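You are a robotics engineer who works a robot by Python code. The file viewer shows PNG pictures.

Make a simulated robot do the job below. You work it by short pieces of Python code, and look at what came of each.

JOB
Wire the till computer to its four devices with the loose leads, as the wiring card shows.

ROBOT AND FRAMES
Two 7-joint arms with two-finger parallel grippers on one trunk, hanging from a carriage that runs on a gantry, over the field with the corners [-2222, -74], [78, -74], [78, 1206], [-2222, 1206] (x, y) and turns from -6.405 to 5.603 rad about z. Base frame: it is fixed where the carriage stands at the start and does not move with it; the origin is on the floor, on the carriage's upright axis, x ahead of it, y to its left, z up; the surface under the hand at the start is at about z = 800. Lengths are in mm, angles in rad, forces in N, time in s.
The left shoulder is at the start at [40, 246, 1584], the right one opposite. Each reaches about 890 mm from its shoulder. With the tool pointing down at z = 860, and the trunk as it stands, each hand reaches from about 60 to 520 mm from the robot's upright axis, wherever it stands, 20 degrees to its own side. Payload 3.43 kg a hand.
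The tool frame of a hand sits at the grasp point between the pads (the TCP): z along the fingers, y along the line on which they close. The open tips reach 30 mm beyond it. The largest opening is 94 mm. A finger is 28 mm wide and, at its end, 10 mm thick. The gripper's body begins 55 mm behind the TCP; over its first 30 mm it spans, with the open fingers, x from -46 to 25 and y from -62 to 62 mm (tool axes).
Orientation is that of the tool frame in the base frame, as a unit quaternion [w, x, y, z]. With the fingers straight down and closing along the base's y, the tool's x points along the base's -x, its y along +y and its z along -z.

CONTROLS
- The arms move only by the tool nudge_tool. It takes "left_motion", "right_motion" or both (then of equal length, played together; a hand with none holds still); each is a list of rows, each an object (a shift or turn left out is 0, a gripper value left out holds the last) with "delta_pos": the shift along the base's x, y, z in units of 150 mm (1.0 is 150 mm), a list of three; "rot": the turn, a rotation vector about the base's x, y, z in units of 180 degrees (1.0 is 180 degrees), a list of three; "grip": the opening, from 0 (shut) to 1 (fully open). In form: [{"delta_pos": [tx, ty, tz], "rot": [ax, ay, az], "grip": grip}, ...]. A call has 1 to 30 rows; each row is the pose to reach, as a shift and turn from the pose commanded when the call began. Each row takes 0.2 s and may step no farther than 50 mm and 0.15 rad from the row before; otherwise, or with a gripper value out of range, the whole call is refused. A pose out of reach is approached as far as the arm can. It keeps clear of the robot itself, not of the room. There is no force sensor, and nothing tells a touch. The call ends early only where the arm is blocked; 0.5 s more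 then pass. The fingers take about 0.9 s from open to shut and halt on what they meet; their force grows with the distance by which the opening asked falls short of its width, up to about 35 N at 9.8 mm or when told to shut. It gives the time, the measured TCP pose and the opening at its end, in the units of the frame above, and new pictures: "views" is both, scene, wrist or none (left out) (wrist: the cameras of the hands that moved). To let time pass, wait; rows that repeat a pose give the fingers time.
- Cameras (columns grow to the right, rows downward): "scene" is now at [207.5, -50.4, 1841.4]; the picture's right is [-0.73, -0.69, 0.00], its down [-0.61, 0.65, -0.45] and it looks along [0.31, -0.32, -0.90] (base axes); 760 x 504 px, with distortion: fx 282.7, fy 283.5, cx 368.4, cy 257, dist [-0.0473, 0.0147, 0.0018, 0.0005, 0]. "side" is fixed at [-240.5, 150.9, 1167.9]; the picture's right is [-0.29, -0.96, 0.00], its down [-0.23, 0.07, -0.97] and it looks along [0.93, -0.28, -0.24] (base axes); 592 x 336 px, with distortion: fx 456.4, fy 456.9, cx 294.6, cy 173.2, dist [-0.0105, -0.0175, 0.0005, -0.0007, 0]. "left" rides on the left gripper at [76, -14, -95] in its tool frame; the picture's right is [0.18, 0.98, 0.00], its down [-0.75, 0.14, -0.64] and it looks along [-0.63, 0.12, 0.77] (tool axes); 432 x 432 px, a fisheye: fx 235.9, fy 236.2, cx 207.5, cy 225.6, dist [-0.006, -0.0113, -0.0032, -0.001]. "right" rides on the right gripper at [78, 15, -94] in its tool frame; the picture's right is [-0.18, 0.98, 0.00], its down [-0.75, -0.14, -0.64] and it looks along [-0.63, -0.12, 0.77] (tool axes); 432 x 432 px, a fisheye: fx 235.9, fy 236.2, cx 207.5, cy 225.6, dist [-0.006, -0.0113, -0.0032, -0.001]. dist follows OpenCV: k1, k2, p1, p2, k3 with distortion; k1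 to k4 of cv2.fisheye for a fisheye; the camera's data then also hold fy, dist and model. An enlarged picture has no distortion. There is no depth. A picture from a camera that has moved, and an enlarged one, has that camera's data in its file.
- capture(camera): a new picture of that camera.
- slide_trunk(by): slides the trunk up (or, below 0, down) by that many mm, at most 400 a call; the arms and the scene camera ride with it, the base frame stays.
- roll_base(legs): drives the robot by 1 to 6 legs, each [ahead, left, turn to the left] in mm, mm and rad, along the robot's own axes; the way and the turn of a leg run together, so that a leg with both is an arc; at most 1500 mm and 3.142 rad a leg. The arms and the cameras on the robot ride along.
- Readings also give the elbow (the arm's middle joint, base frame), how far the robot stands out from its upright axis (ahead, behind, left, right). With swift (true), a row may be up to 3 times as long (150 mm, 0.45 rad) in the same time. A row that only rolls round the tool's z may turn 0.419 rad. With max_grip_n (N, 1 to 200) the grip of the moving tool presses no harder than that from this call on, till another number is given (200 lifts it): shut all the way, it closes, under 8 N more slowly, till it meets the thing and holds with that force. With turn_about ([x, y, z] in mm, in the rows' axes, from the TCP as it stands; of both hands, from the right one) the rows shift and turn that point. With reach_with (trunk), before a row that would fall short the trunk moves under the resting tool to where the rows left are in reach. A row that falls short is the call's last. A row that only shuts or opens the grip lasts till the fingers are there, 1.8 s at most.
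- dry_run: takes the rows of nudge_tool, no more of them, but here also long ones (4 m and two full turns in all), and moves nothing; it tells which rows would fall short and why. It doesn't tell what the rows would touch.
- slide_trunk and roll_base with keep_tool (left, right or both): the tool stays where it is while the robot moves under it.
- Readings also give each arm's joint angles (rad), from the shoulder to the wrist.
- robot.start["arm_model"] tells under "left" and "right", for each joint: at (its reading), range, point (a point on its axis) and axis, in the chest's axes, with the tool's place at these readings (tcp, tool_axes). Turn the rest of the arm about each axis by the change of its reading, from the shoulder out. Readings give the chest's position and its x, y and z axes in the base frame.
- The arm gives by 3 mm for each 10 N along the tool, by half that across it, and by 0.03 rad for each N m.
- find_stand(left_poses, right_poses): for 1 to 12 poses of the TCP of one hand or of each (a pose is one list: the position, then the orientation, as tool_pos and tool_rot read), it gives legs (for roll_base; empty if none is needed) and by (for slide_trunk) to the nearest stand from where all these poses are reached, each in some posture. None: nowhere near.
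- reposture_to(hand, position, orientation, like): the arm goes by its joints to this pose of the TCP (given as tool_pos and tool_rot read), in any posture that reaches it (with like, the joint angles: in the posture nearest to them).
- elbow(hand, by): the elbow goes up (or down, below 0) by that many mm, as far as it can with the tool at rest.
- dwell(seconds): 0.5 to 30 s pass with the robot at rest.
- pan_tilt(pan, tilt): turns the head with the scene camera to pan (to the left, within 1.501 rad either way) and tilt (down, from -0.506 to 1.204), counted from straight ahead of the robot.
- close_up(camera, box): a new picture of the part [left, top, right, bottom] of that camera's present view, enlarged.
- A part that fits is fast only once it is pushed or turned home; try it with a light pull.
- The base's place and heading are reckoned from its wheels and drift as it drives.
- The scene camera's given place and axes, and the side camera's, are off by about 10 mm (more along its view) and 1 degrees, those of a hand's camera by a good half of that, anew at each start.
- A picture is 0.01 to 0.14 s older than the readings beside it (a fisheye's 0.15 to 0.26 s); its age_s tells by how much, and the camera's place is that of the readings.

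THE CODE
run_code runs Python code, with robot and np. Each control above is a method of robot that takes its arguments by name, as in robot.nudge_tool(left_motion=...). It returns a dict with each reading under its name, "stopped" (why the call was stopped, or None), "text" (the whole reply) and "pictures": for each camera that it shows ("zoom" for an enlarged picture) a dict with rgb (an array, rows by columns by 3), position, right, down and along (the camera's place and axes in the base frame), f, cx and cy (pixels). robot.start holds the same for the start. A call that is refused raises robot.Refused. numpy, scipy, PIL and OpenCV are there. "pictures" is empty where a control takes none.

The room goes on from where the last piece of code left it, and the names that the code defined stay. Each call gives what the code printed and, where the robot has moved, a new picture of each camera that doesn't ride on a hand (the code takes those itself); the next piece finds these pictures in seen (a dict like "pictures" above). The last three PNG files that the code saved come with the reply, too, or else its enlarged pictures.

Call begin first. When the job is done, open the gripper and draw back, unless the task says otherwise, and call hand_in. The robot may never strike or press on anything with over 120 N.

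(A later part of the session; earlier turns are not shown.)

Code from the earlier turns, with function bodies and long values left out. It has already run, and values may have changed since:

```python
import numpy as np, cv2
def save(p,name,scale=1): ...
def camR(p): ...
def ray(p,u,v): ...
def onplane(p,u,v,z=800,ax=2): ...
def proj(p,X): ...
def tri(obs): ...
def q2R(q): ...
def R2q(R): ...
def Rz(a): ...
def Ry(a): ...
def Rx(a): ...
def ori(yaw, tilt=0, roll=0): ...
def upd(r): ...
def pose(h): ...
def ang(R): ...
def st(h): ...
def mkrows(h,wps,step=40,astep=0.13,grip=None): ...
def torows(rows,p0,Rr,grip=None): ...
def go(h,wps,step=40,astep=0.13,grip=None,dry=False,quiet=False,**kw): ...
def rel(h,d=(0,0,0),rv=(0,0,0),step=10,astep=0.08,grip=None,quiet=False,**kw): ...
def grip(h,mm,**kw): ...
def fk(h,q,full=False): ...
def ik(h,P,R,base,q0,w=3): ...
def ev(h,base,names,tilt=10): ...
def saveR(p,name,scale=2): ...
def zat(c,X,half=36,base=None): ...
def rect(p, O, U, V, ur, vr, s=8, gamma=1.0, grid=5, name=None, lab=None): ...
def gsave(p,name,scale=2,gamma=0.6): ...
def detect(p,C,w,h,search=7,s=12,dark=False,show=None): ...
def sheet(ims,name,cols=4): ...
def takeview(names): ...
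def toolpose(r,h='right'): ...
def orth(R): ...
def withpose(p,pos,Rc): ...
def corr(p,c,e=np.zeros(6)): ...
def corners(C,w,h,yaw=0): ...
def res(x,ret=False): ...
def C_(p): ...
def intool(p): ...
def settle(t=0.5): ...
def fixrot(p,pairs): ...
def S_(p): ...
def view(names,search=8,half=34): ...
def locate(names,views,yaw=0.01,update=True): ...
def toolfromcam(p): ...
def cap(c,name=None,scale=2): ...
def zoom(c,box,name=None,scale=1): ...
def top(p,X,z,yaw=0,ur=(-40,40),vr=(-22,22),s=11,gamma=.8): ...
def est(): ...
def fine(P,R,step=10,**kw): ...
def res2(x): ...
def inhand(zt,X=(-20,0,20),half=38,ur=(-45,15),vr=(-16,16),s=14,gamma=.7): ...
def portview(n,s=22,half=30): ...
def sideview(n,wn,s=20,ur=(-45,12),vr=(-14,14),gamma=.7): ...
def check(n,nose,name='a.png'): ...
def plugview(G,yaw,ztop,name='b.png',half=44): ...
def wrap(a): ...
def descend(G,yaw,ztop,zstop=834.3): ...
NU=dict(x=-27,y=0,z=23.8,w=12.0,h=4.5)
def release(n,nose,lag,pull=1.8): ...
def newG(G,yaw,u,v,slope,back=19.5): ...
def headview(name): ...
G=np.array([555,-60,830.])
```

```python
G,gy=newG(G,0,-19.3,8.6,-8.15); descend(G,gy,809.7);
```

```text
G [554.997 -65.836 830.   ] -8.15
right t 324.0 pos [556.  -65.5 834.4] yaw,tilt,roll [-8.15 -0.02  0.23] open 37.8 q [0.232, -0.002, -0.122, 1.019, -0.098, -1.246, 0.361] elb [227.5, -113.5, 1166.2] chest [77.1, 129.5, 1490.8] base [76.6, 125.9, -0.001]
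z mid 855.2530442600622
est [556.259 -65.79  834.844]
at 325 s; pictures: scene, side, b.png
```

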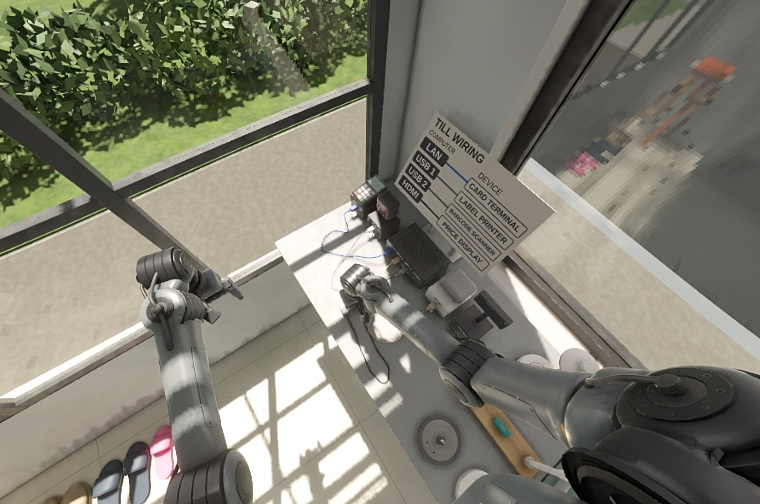

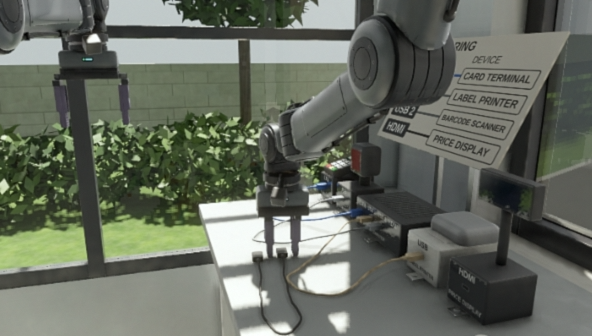

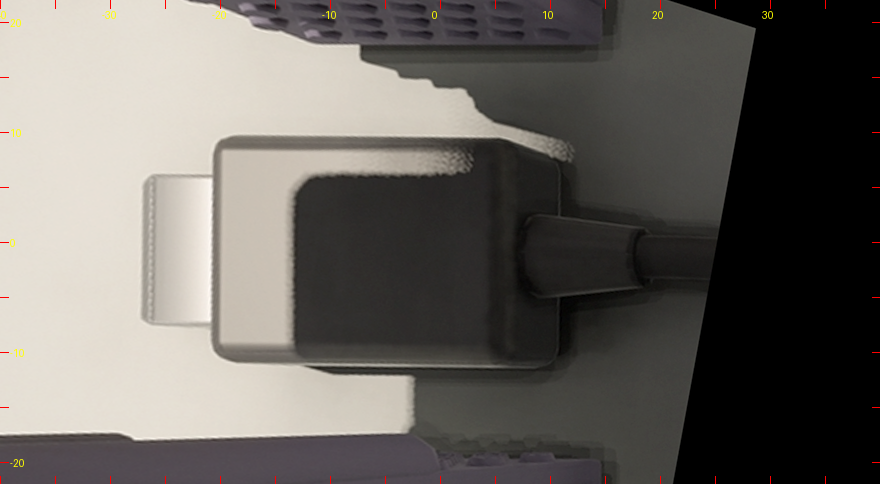

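```python
rel('right',(-0.3,0.5,-4.3),step=2.5,quiet=True); grip('right',0); settle(); print(est()[0])
NH=dict(x=-28.8,y=0,z=23.6,w=14.0,h=4.5)
n0,i1=inhand(NH['z'])
rel('right',(0,0,45),step=9,quiet=True)
go('right',[((490,-80,935),ori(-25)),((400,-120,950),ori(-55)),((330,-165,925),ori(-80))],step=15,astep=0.08); settle()
n1,i2=inhand(NH['z']); sheet([i1,i2],'b.png',1); cap('right','c.png');
```

```text
right t 326.2 pos [555.2 -65.  830.1] yaw,tilt,roll [-8.15 -0.02  0.23] open 19.8 q [0.239, -0.002, -0.126, 0.998, -0.094, -1.232, 0.36] elb [229.8, -111.7, 1166.4] chest [77.1, 129.5, 1490.8] base [76.6, 125.9, -0.001]
[555.666 -65.322 830.344]
right t 332.4 pos [ 330.1 -165.3  925.1] yaw,tilt,roll [-80.02   0.15  -0.18] open 19.8 q [-0.49, -0.098, 0.113, 1.979, 0.387, -1.477, 0.871] elb [-12.5, -85.9, 1178.5] chest [77.1, 129.6, 1490.8] base [76.6, 125.9, -0.001]
at 333 s; pictures: scene, side, b.png, c.png
```

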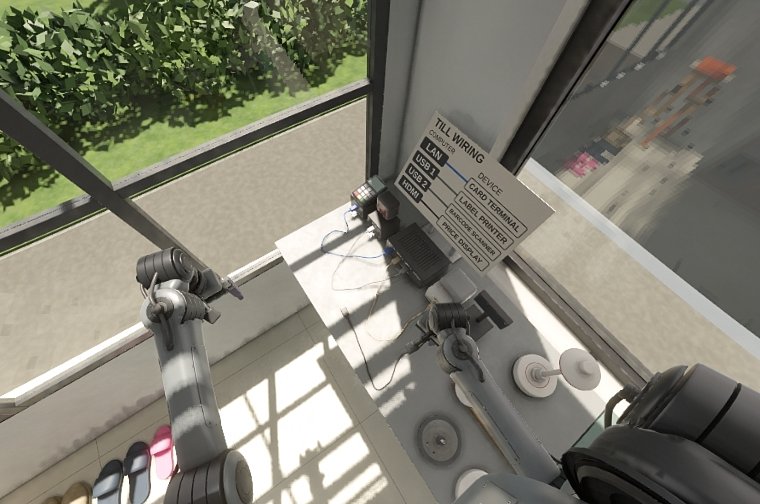

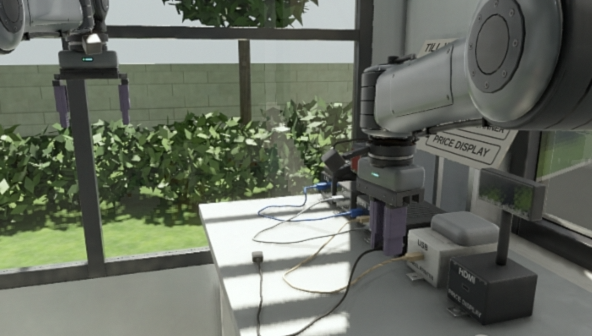

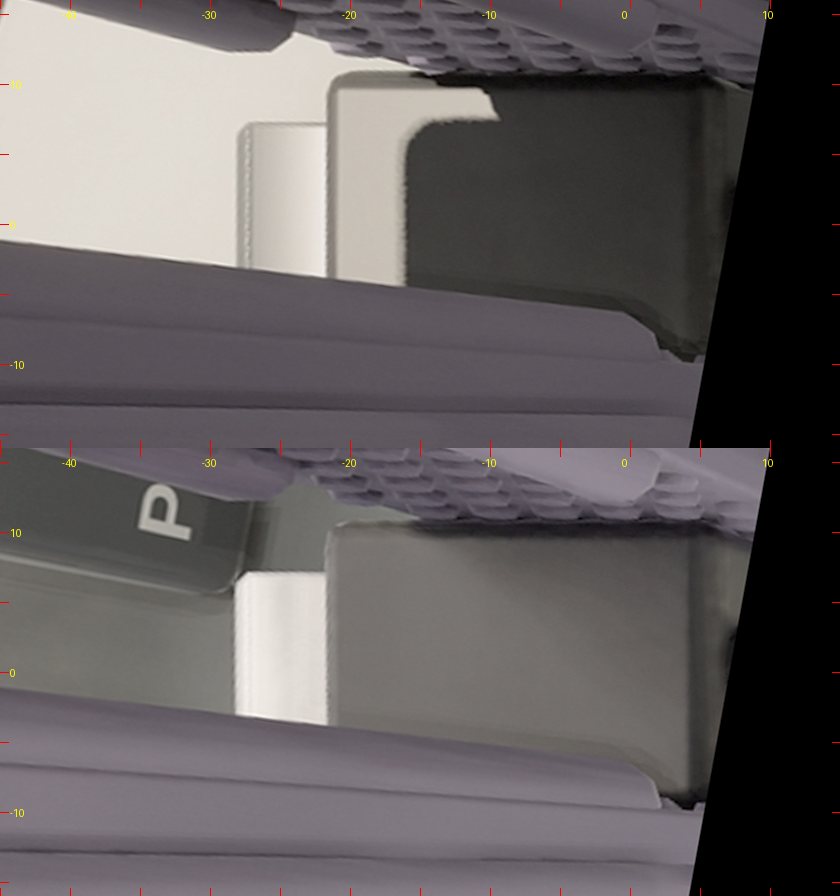

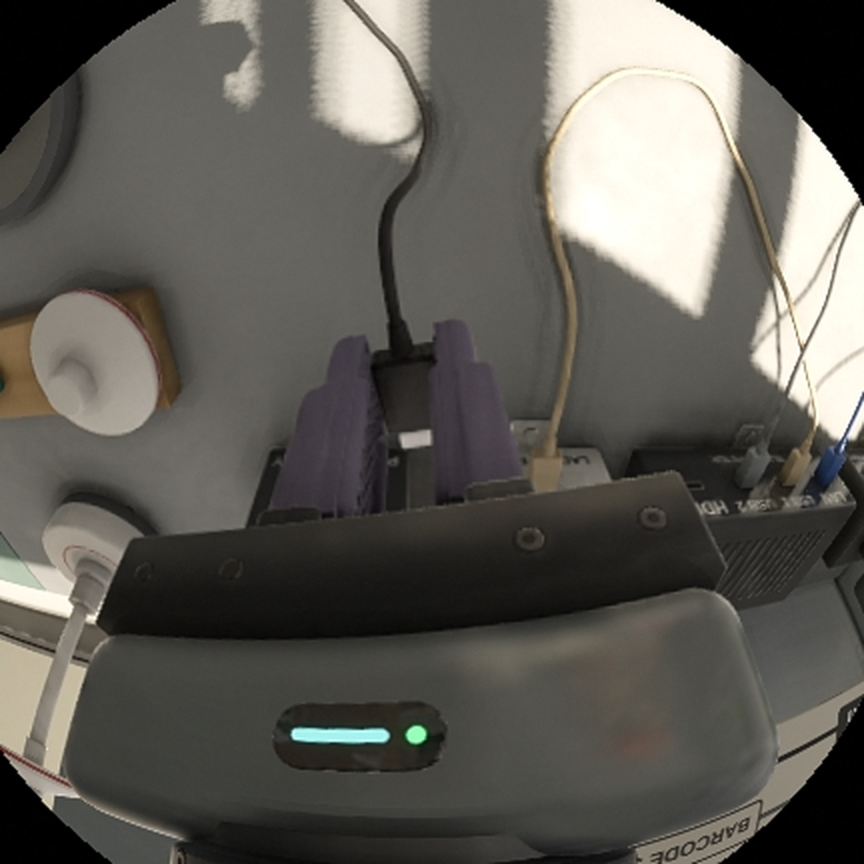

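```python
NH['x']=-28.2
go('right',[((290,-195,890),ori(-90)),((283.3,-215,866),ori(-90))],step=15,astep=0.08); settle()
fine((283.3,-232,864.6),ori(-90)); cap('right','c.png'); check('disp',NH)
zs=zoom('side',[420,130,570,320],'b.png',1.6)
```

```text
right t 335.7 pos [ 283.1 -213.5  864.1] yaw,tilt,roll [-89.84  -0.08   0.08] open 19.8 q [-0.515, -0.155, 0.449, 1.824, -0.34, -1.278, 1.435] elb [-24.6, -77.5, 1186.2] chest [77.1, 129.5, 1491.0] base [76.6, 125.9, -0.001]
at [ 282.539 -231.563  864.871] [-89.84   0.33  -0.01] err [-0.761  0.437  0.271] open 19.8
est [ 282.539 -231.563  864.871] read [ 282.7 -231.5  864.9] [-89.84   0.41  -0.08] open 19.8
at 338 s; pictures: scene, side, c.png, a.png, b.png
```

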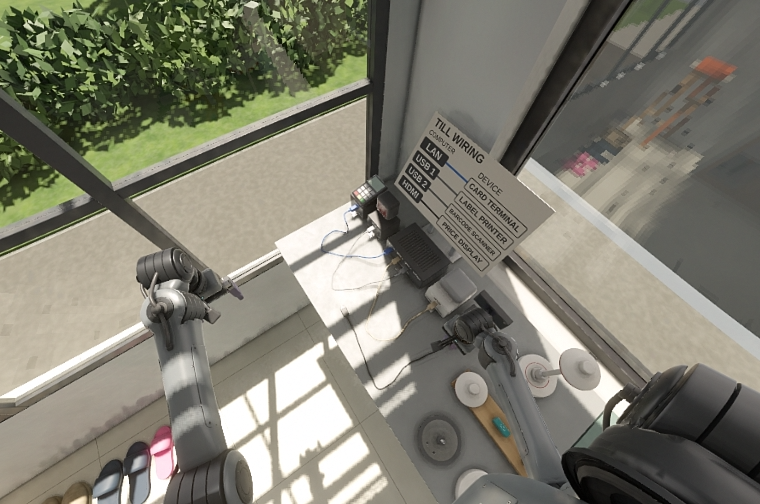

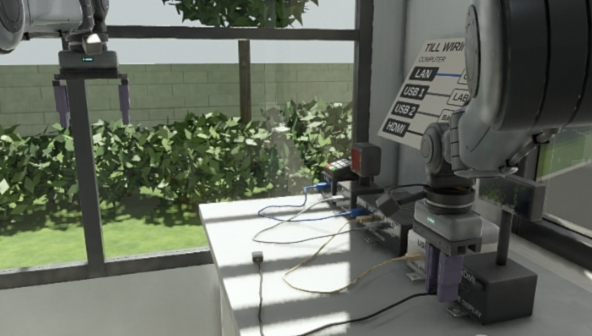

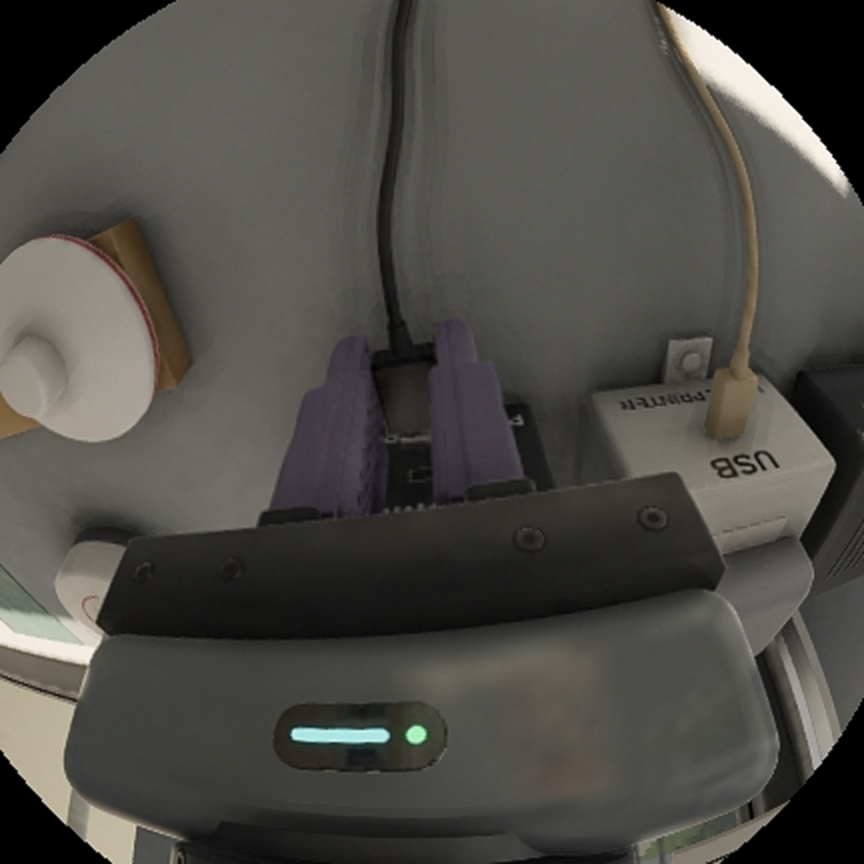

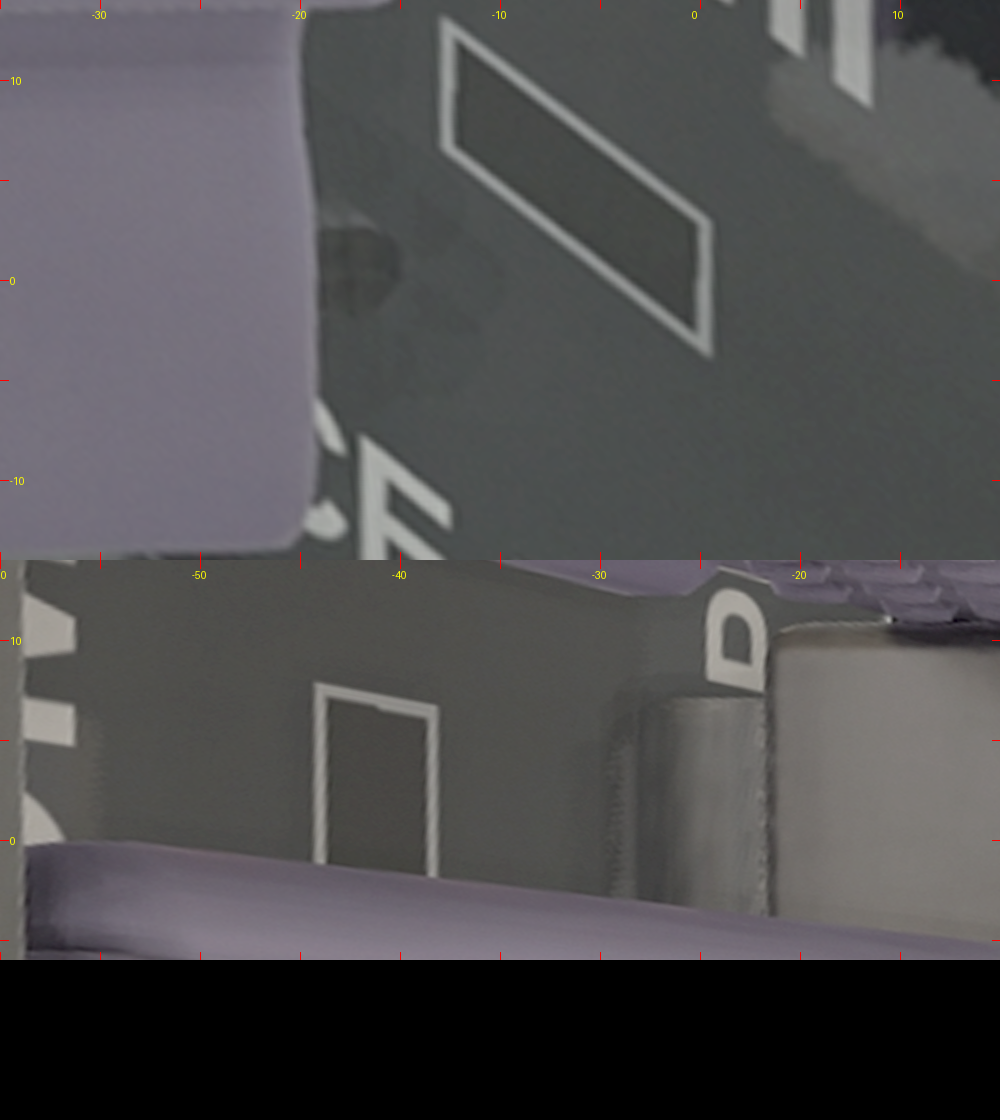

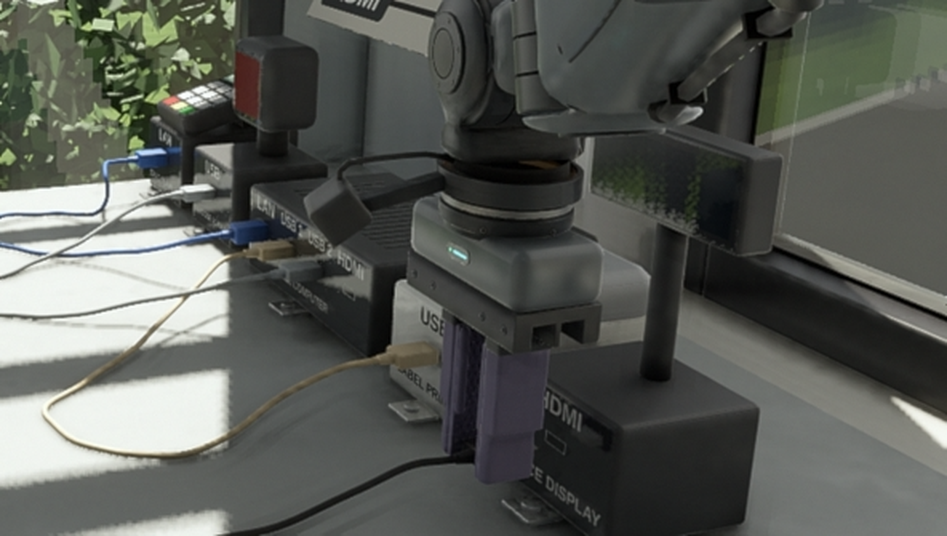

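```python
rel('right',(0.7,-12.7,-0.45),step=3); settle(); check('disp',NH)
```

```text
right t 338.9 pos [ 283.1 -245.2  866.3] yaw,tilt,roll [-89.84   0.41  -0.08] open 19.8 q [-0.463, -0.168, 0.564, 1.794, -0.405, -1.293, 1.389] elb [-9.4, -79.0, 1177.8] chest [77.1, 129.5, 1491.0] base [76.6, 125.9, -0.001]
est [ 283.957 -244.839  865.733] read [ 283.2 -245.1  866.3] [-89.84   0.41  -0.08] open 19.8
at 339 s; pictures: scene, side, a.png
```

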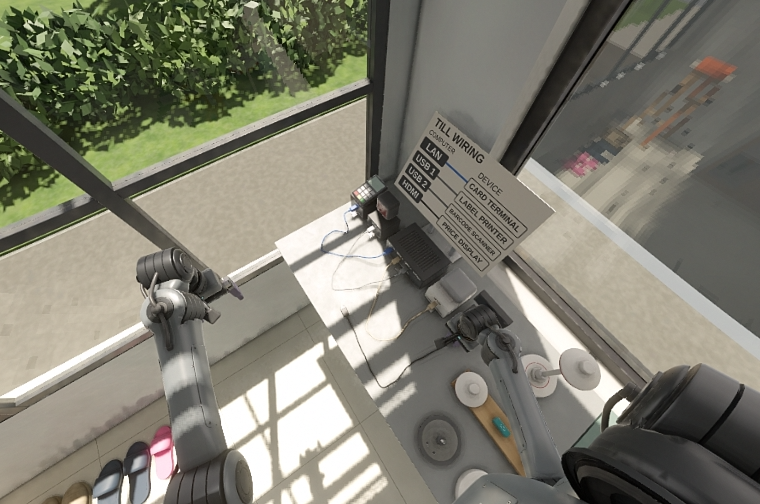

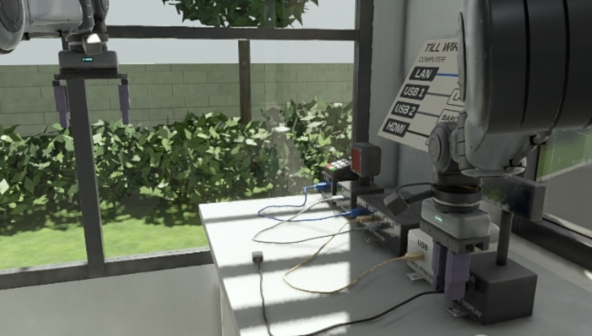

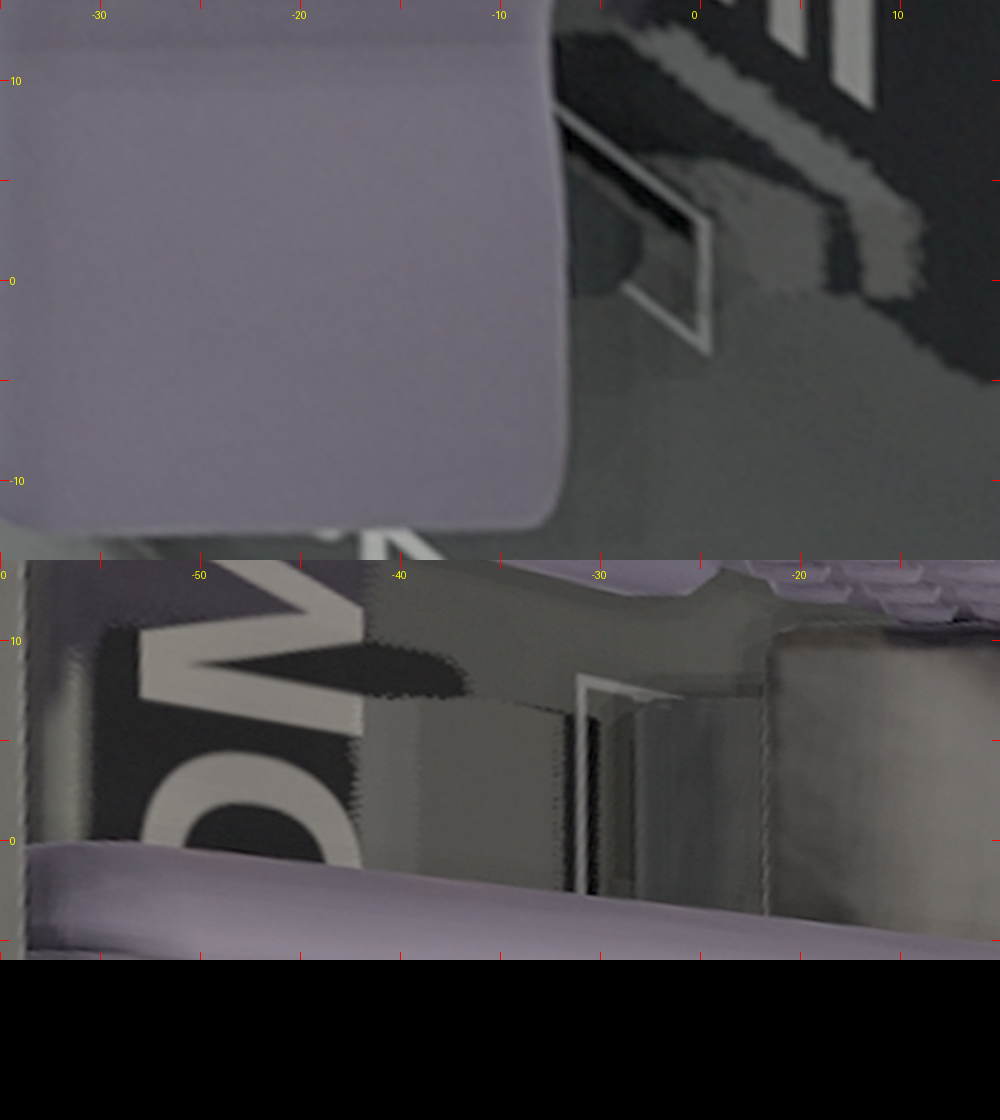

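```python
rel('right',(0.2,0,-1.1),step=3); settle(); check('disp',NH)
```

```text
right t 339.7 pos [ 284.3 -245.   864.8] yaw,tilt,roll [-89.84   0.41  -0.08] open 19.8 q [-0.463, -0.166, 0.56, 1.791, -0.401, -1.29, 1.389] elb [-10.1, -80.2, 1178.2] chest [77.1, 129.5, 1491.0] base [76.6, 125.9, -0.001]
est [ 284.337 -244.82   864.67 ] read [ 284.4 -244.9  864.8] [-89.84   0.41  -0.08] open 19.8
at 340 s; pictures: scene, side, a.png
```

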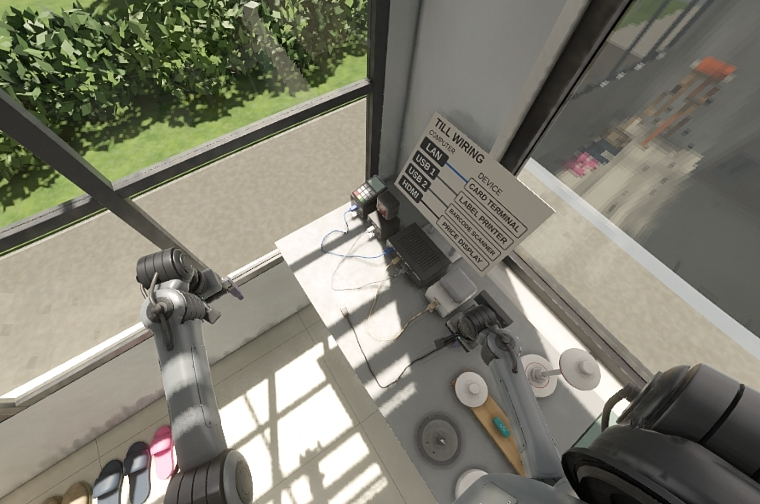

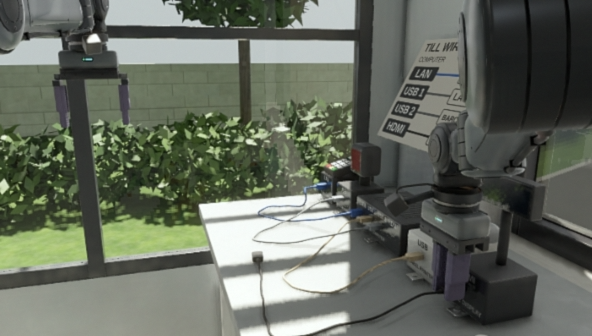

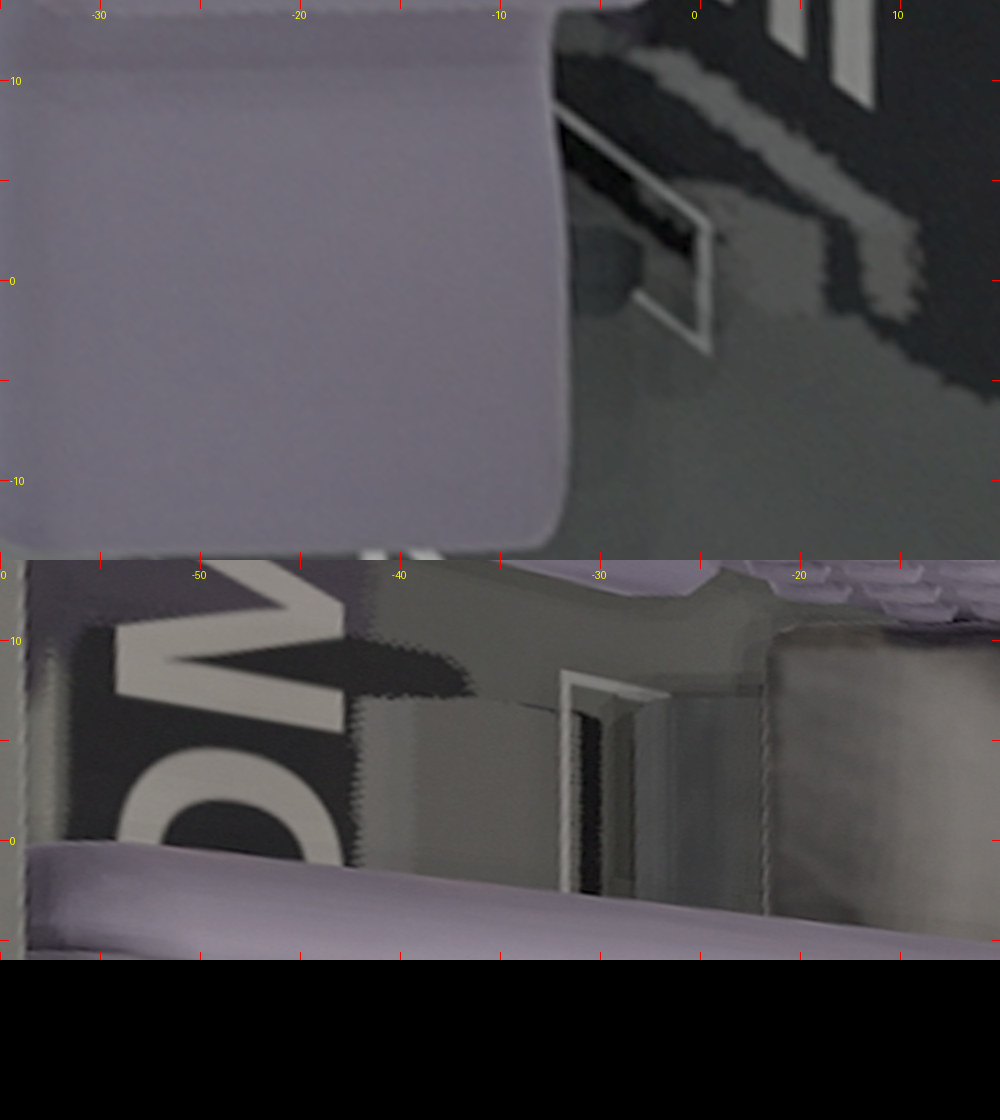

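```python
rel('right',(0,-10,0),step=1.2); settle(0.5); check('disp',NH)
```

```text
right t 342.2 pos [ 283.3 -250.9  863.3] yaw,tilt,roll [-89.76  -0.08  -0.08] open 19.8 q [-0.44, -0.175, 0.6, 1.78, -0.428, -1.3, 1.372] elb [-4.1, -75.1, 1178.4] chest [76.8, 129.4, 1490.3] base [76.6, 126.0, -0.001]
est [ 283.56  -250.43   864.055] read [ 283.3 -251.   863.3] [-89.76  -0.08  -0.08] open 19.8
at 343 s; pictures: scene, side, a.png
```

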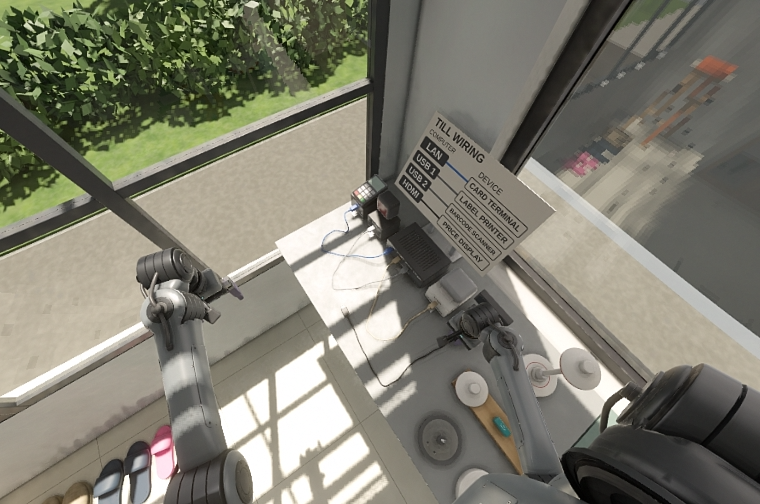

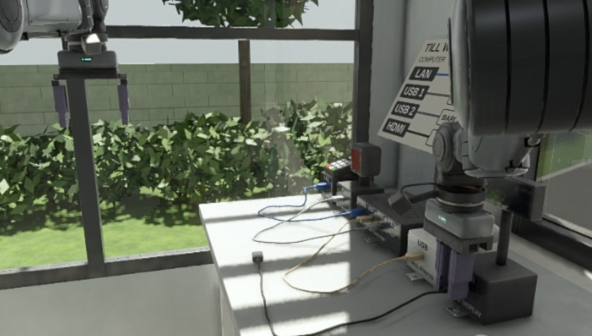

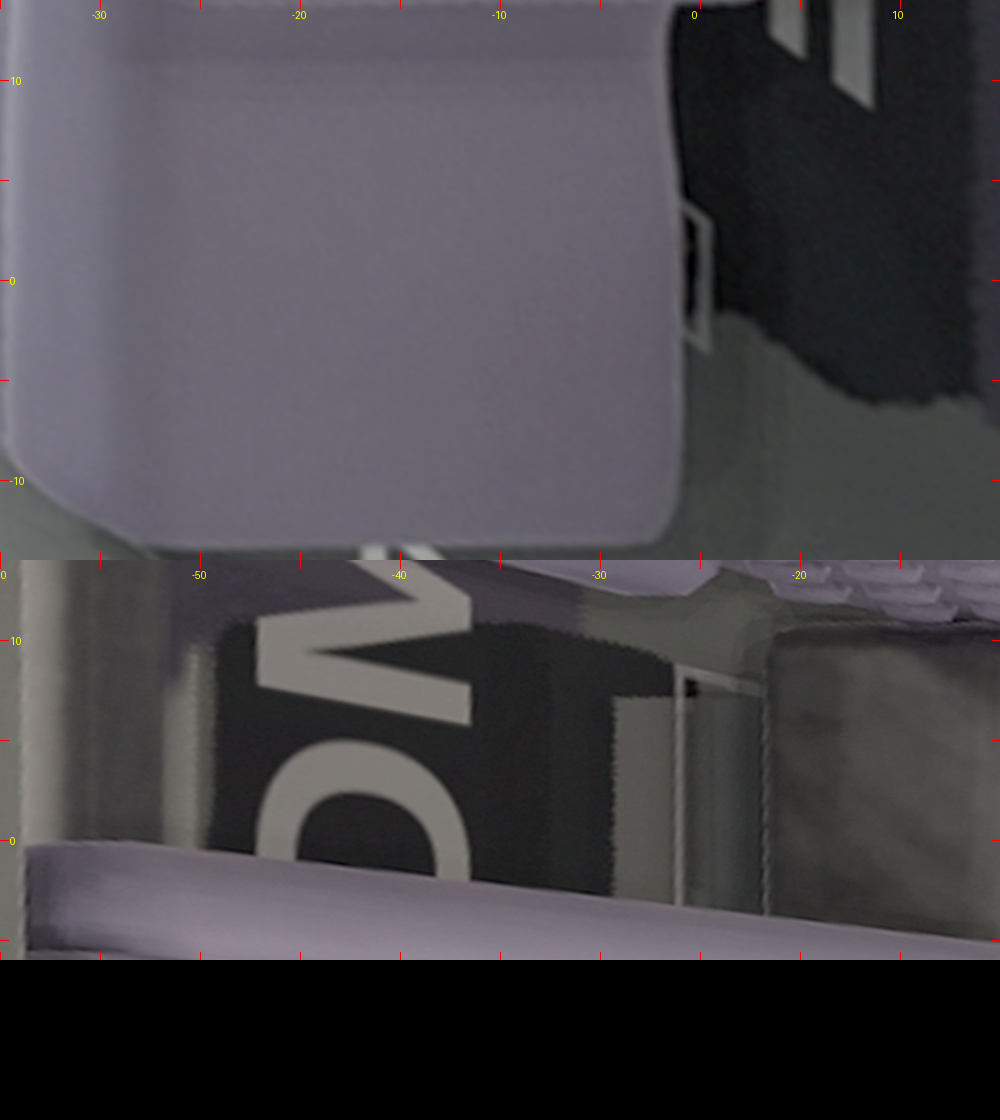

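```python
rel('right',(0,-6.5,0),step=1.0); settle(); check('disp',NH)
```

```text
right t 344.3 pos [ 283.1 -255.6  865. ] yaw,tilt,roll [-89.76  -0.08  -0.08] open 19.8 q [-0.428, -0.176, 0.625, 1.773, -0.442, -1.304, 1.363] elb [3.7, -75.4, 1172.4] chest [76.7, 129.5, 1490.3] base [76.6, 125.9, -0.001]
est [ 283.323 -255.79   865.085] read [ 283.1 -255.6  865. ] [-89.84  -0.16   0.  ] open 19.8
at 345 s; pictures: scene, side, a.png
```

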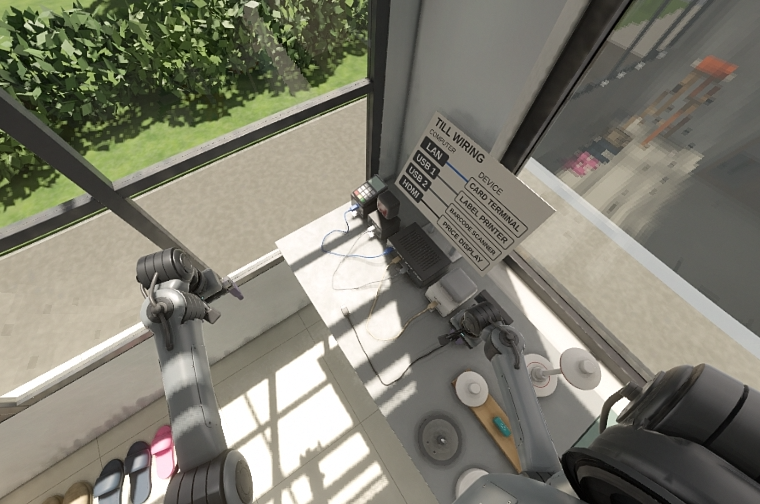

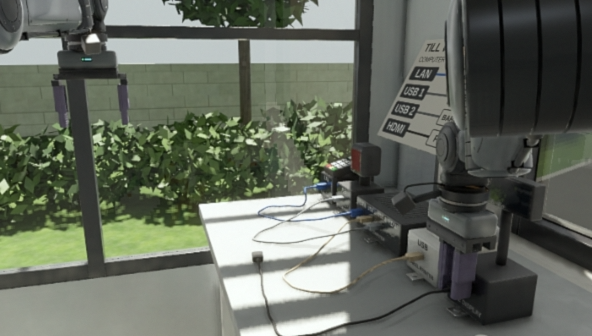

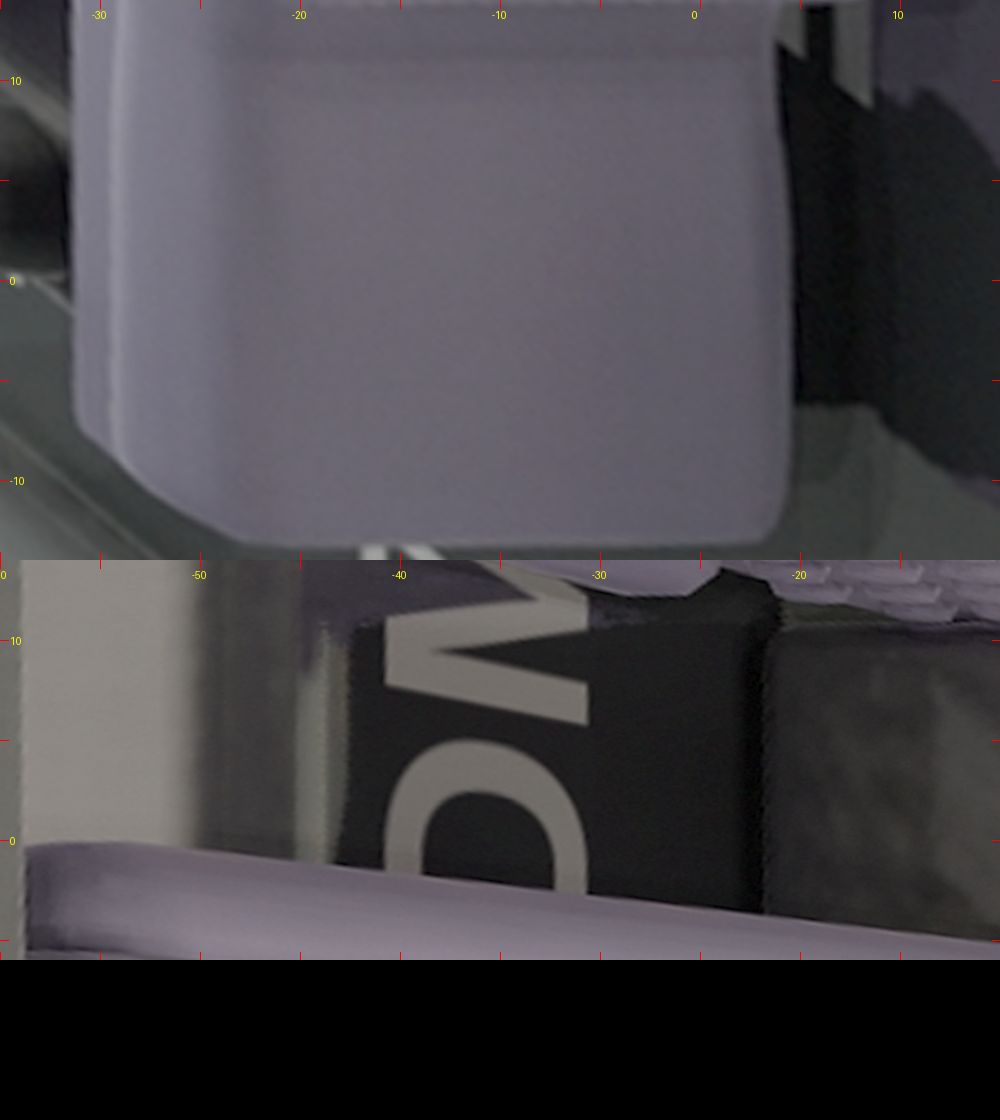

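```python
release('disp',NH,5.3)
go('right',[((400,-110,925),ori(-55,0)),((548,-14,872),ori(-6,0))],step=30); settle()
G=np.array([548,-14,830.]); plugview(G,-6,809.7); cap('right','a.png');
```

```text
under pull [ 283.478 -256.703  864.954]
right t 347.9 pos [ 282.4 -256.1  863.5] yaw,tilt,roll [-89.84   0.41  -0.08] open 36.8 q [-0.438, -0.168, 0.604, 1.773, -0.421, -1.295, 1.368] elb [-0.9, -77.7, 1172.5] chest [76.4, 131.3, 1491.1] base [76.6, 125.9, -0.001]
right t 351.3 pos [ 285.1 -197.5  914.3] yaw,tilt,roll [-89.92   0.32  -0.  ] open 36.8 q [-0.559, -0.183, 0.443, 2.0, -0.496, -1.398, 1.593] elb [-36.6, -67.0, 1190.5] chest [76.4, 131.3, 1490.6] base [76.6, 125.9, -0.001]
right t 354.6 pos [548.8 -14.7 870.4] yaw,tilt,roll [-5.84 -0.22 -0.24] open 36.8 q [0.302, 0.105, -0.342, 1.087, -0.728, -1.276, 1.115] elb [246.5, -140.3, 1177.8] chest [76.3, 131.3, 1491.1] base [76.6, 125.9, -0.001]
est [548.237 -14.592 870.422]
at 355 s; pictures: scene, side, c.png, b.png, a.png
```

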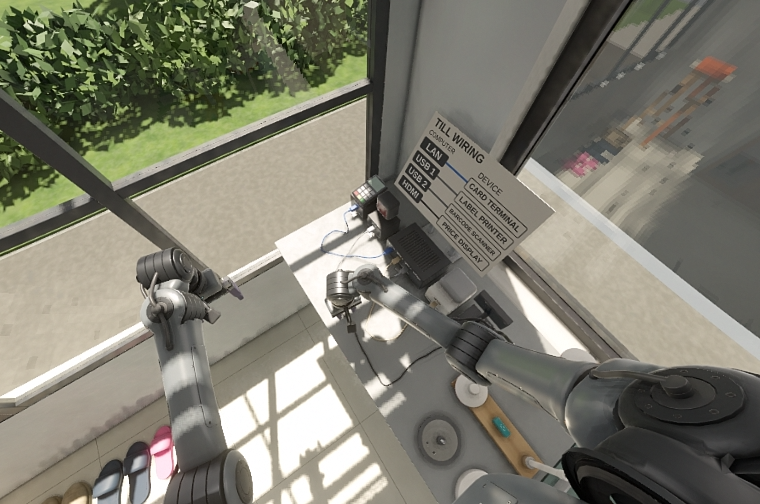

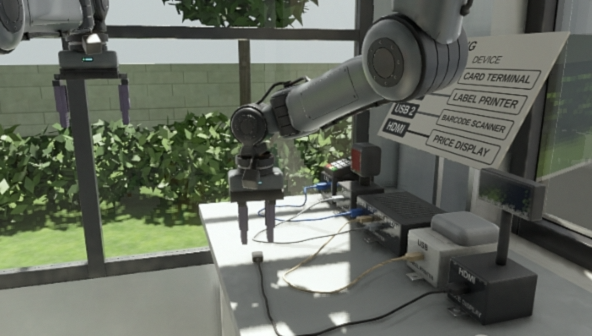

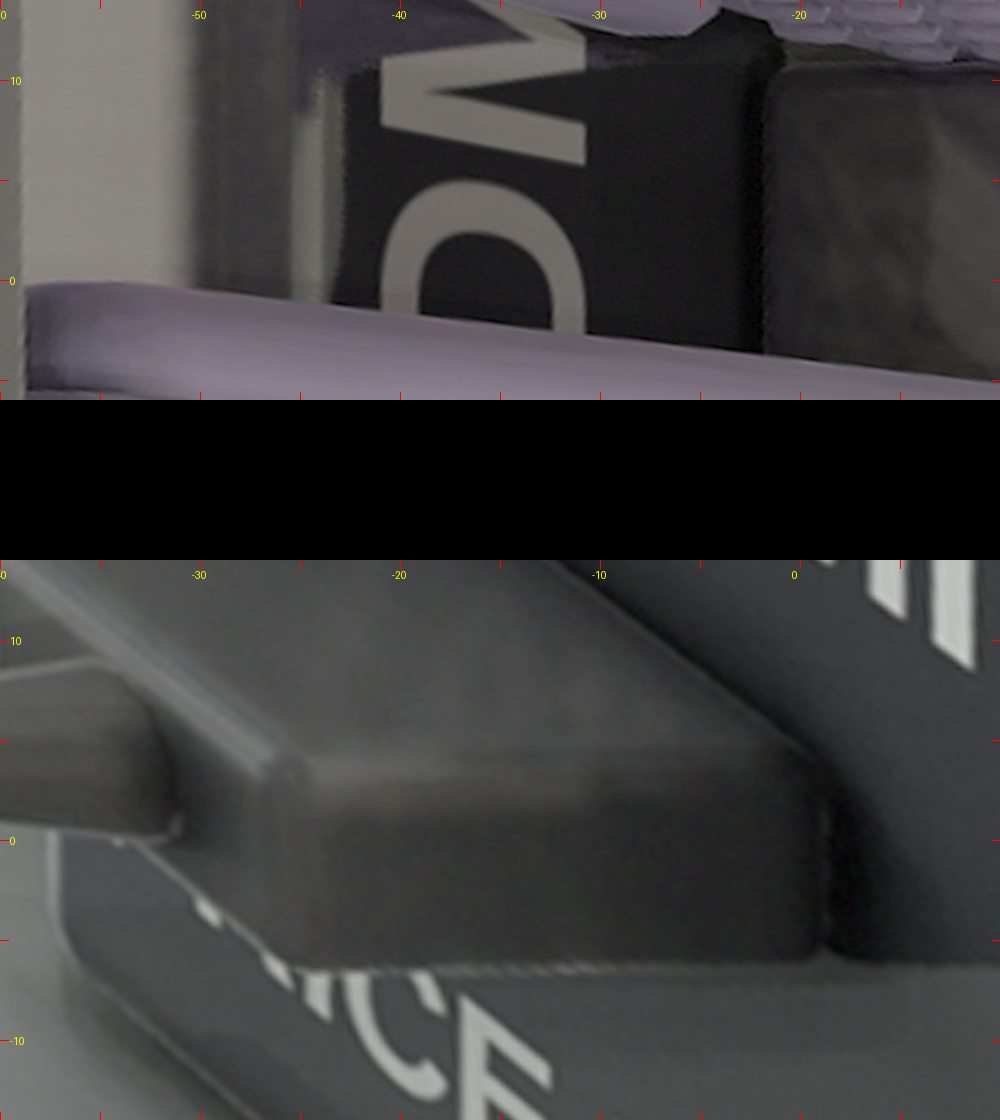

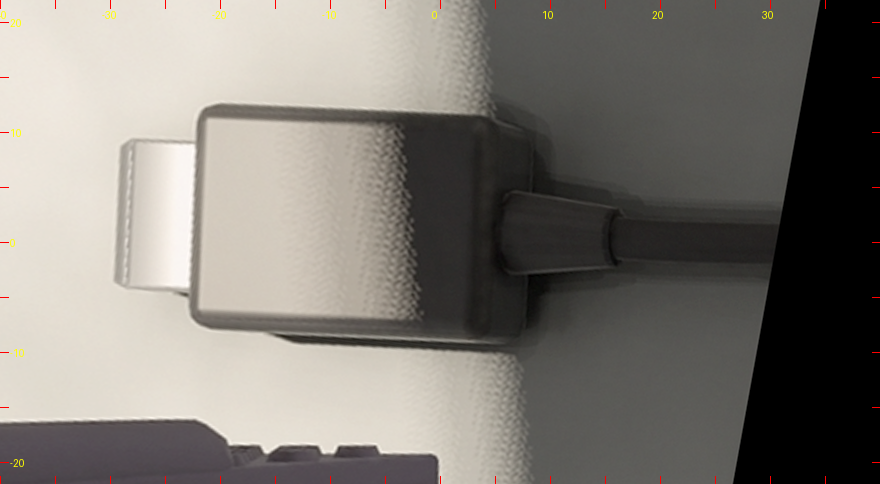

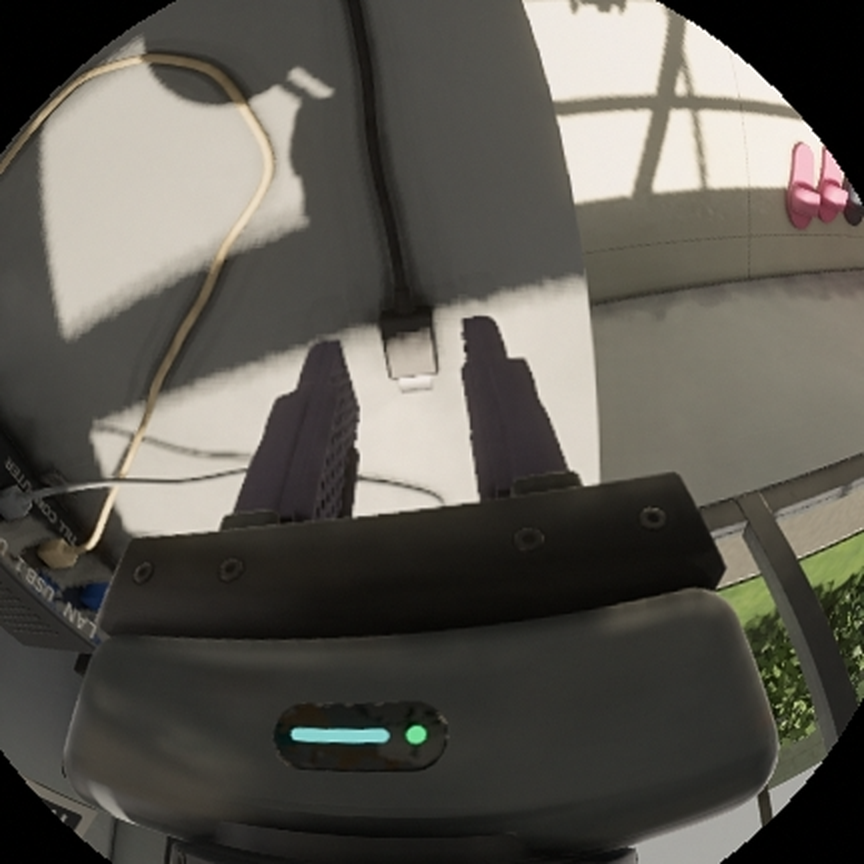

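```python
G,gy=newG(G,-6,-22.4,2.5,-2.6); descend(G,gy,809.7);
```

```text
G [550.735 -15.912 830.   ] -8.6
right t 357.2 pos [549.2 -16.6 835.1] yaw,tilt,roll [-8.49 -0.14  0.33] open 36.8 q [0.347, 0.108, -0.421, 0.93, -0.6, -1.141, 1.08] elb [259.0, -140.7, 1184.4] chest [76.4, 131.3, 1491.1] base [76.6, 125.9, -0.001]
z mid 857.751632344371
est [550.177 -16.748 834.944]
at 358 s; pictures: scene, side, b.png
```

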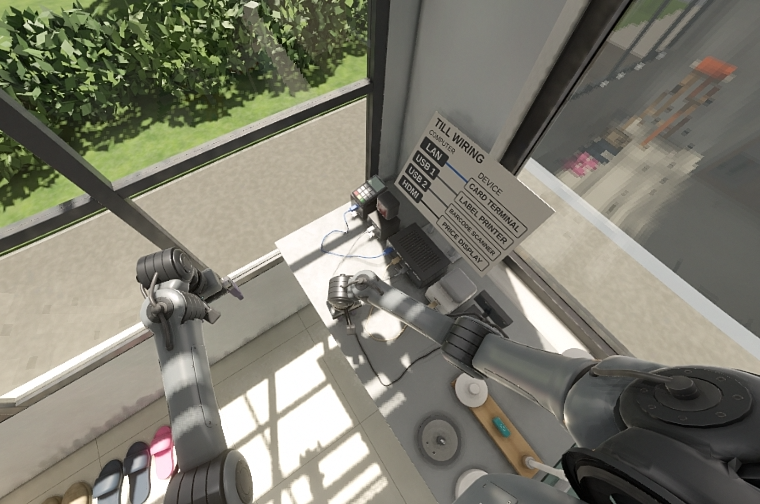

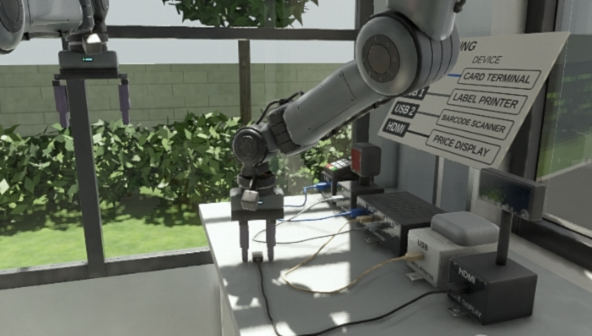

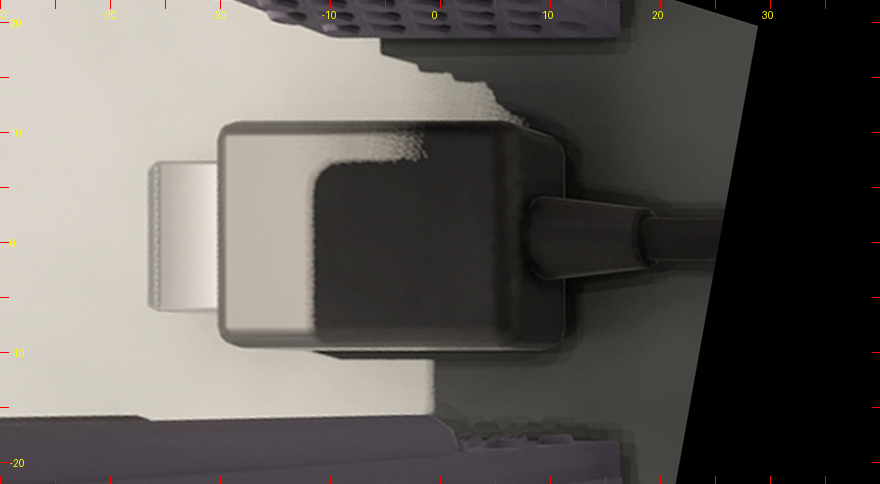

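```python
rel('right',(0.9,0,-4.6),step=2.5,quiet=True); grip('right',0); settle(); print(est()[0])
n0,i1=inhand(NH['z'])
rel('right',(0,0,45),step=9,quiet=True)
go('right',[((535,-70,905),ori(-35)),((515,-160,905),ori(-80)),((509.7,-205,890),ori(-90)),((509.7,-222,866),ori(-90))],step=15,astep=0.08); settle()
n1,i2=inhand(NH['z']); sheet([i1,i2],'b.png',1)
fine((509.7,-235,864.8),ori(-90)); cap('right','c.png'); check('pc_hdmi',NH)
```

```text
right t 359.2 pos [550.3 -14.9 830.2] yaw,tilt,roll [-8.49 -0.14  0.33] open 19.7 q [0.356, 0.103, -0.431, 0.904, -0.585, -1.124, 1.07] elb [264.5, -136.9, 1185.4] chest [76.4, 131.3, 1491.1] base [76.6, 125.9, -0.001]
[550.632 -15.569 830.137]
right t 366.2 pos [ 509.9 -221.6  865.8] yaw,tilt,roll [-89.76  -0.16   0.  ] open 19.7 q [0.072, 0.093, 0.257, 1.281, -0.363, -1.361, 1.667] elb [176.0, -154.4, 1160.2] chest [76.3, 131.4, 1491.4] base [76.6, 125.9, -0.001]
at [ 508.925 -235.367  864.665] [-90.28   0.27  -0.21] err [-0.775 -0.367 -0.135] open 19.7
est [ 508.925 -235.367  864.665] read [ 508.7 -235.3  863.4] [-90.24   0.16  -0.16] open 19.7
at 368 s; pictures: scene, side, b.png, c.png, a.png
```

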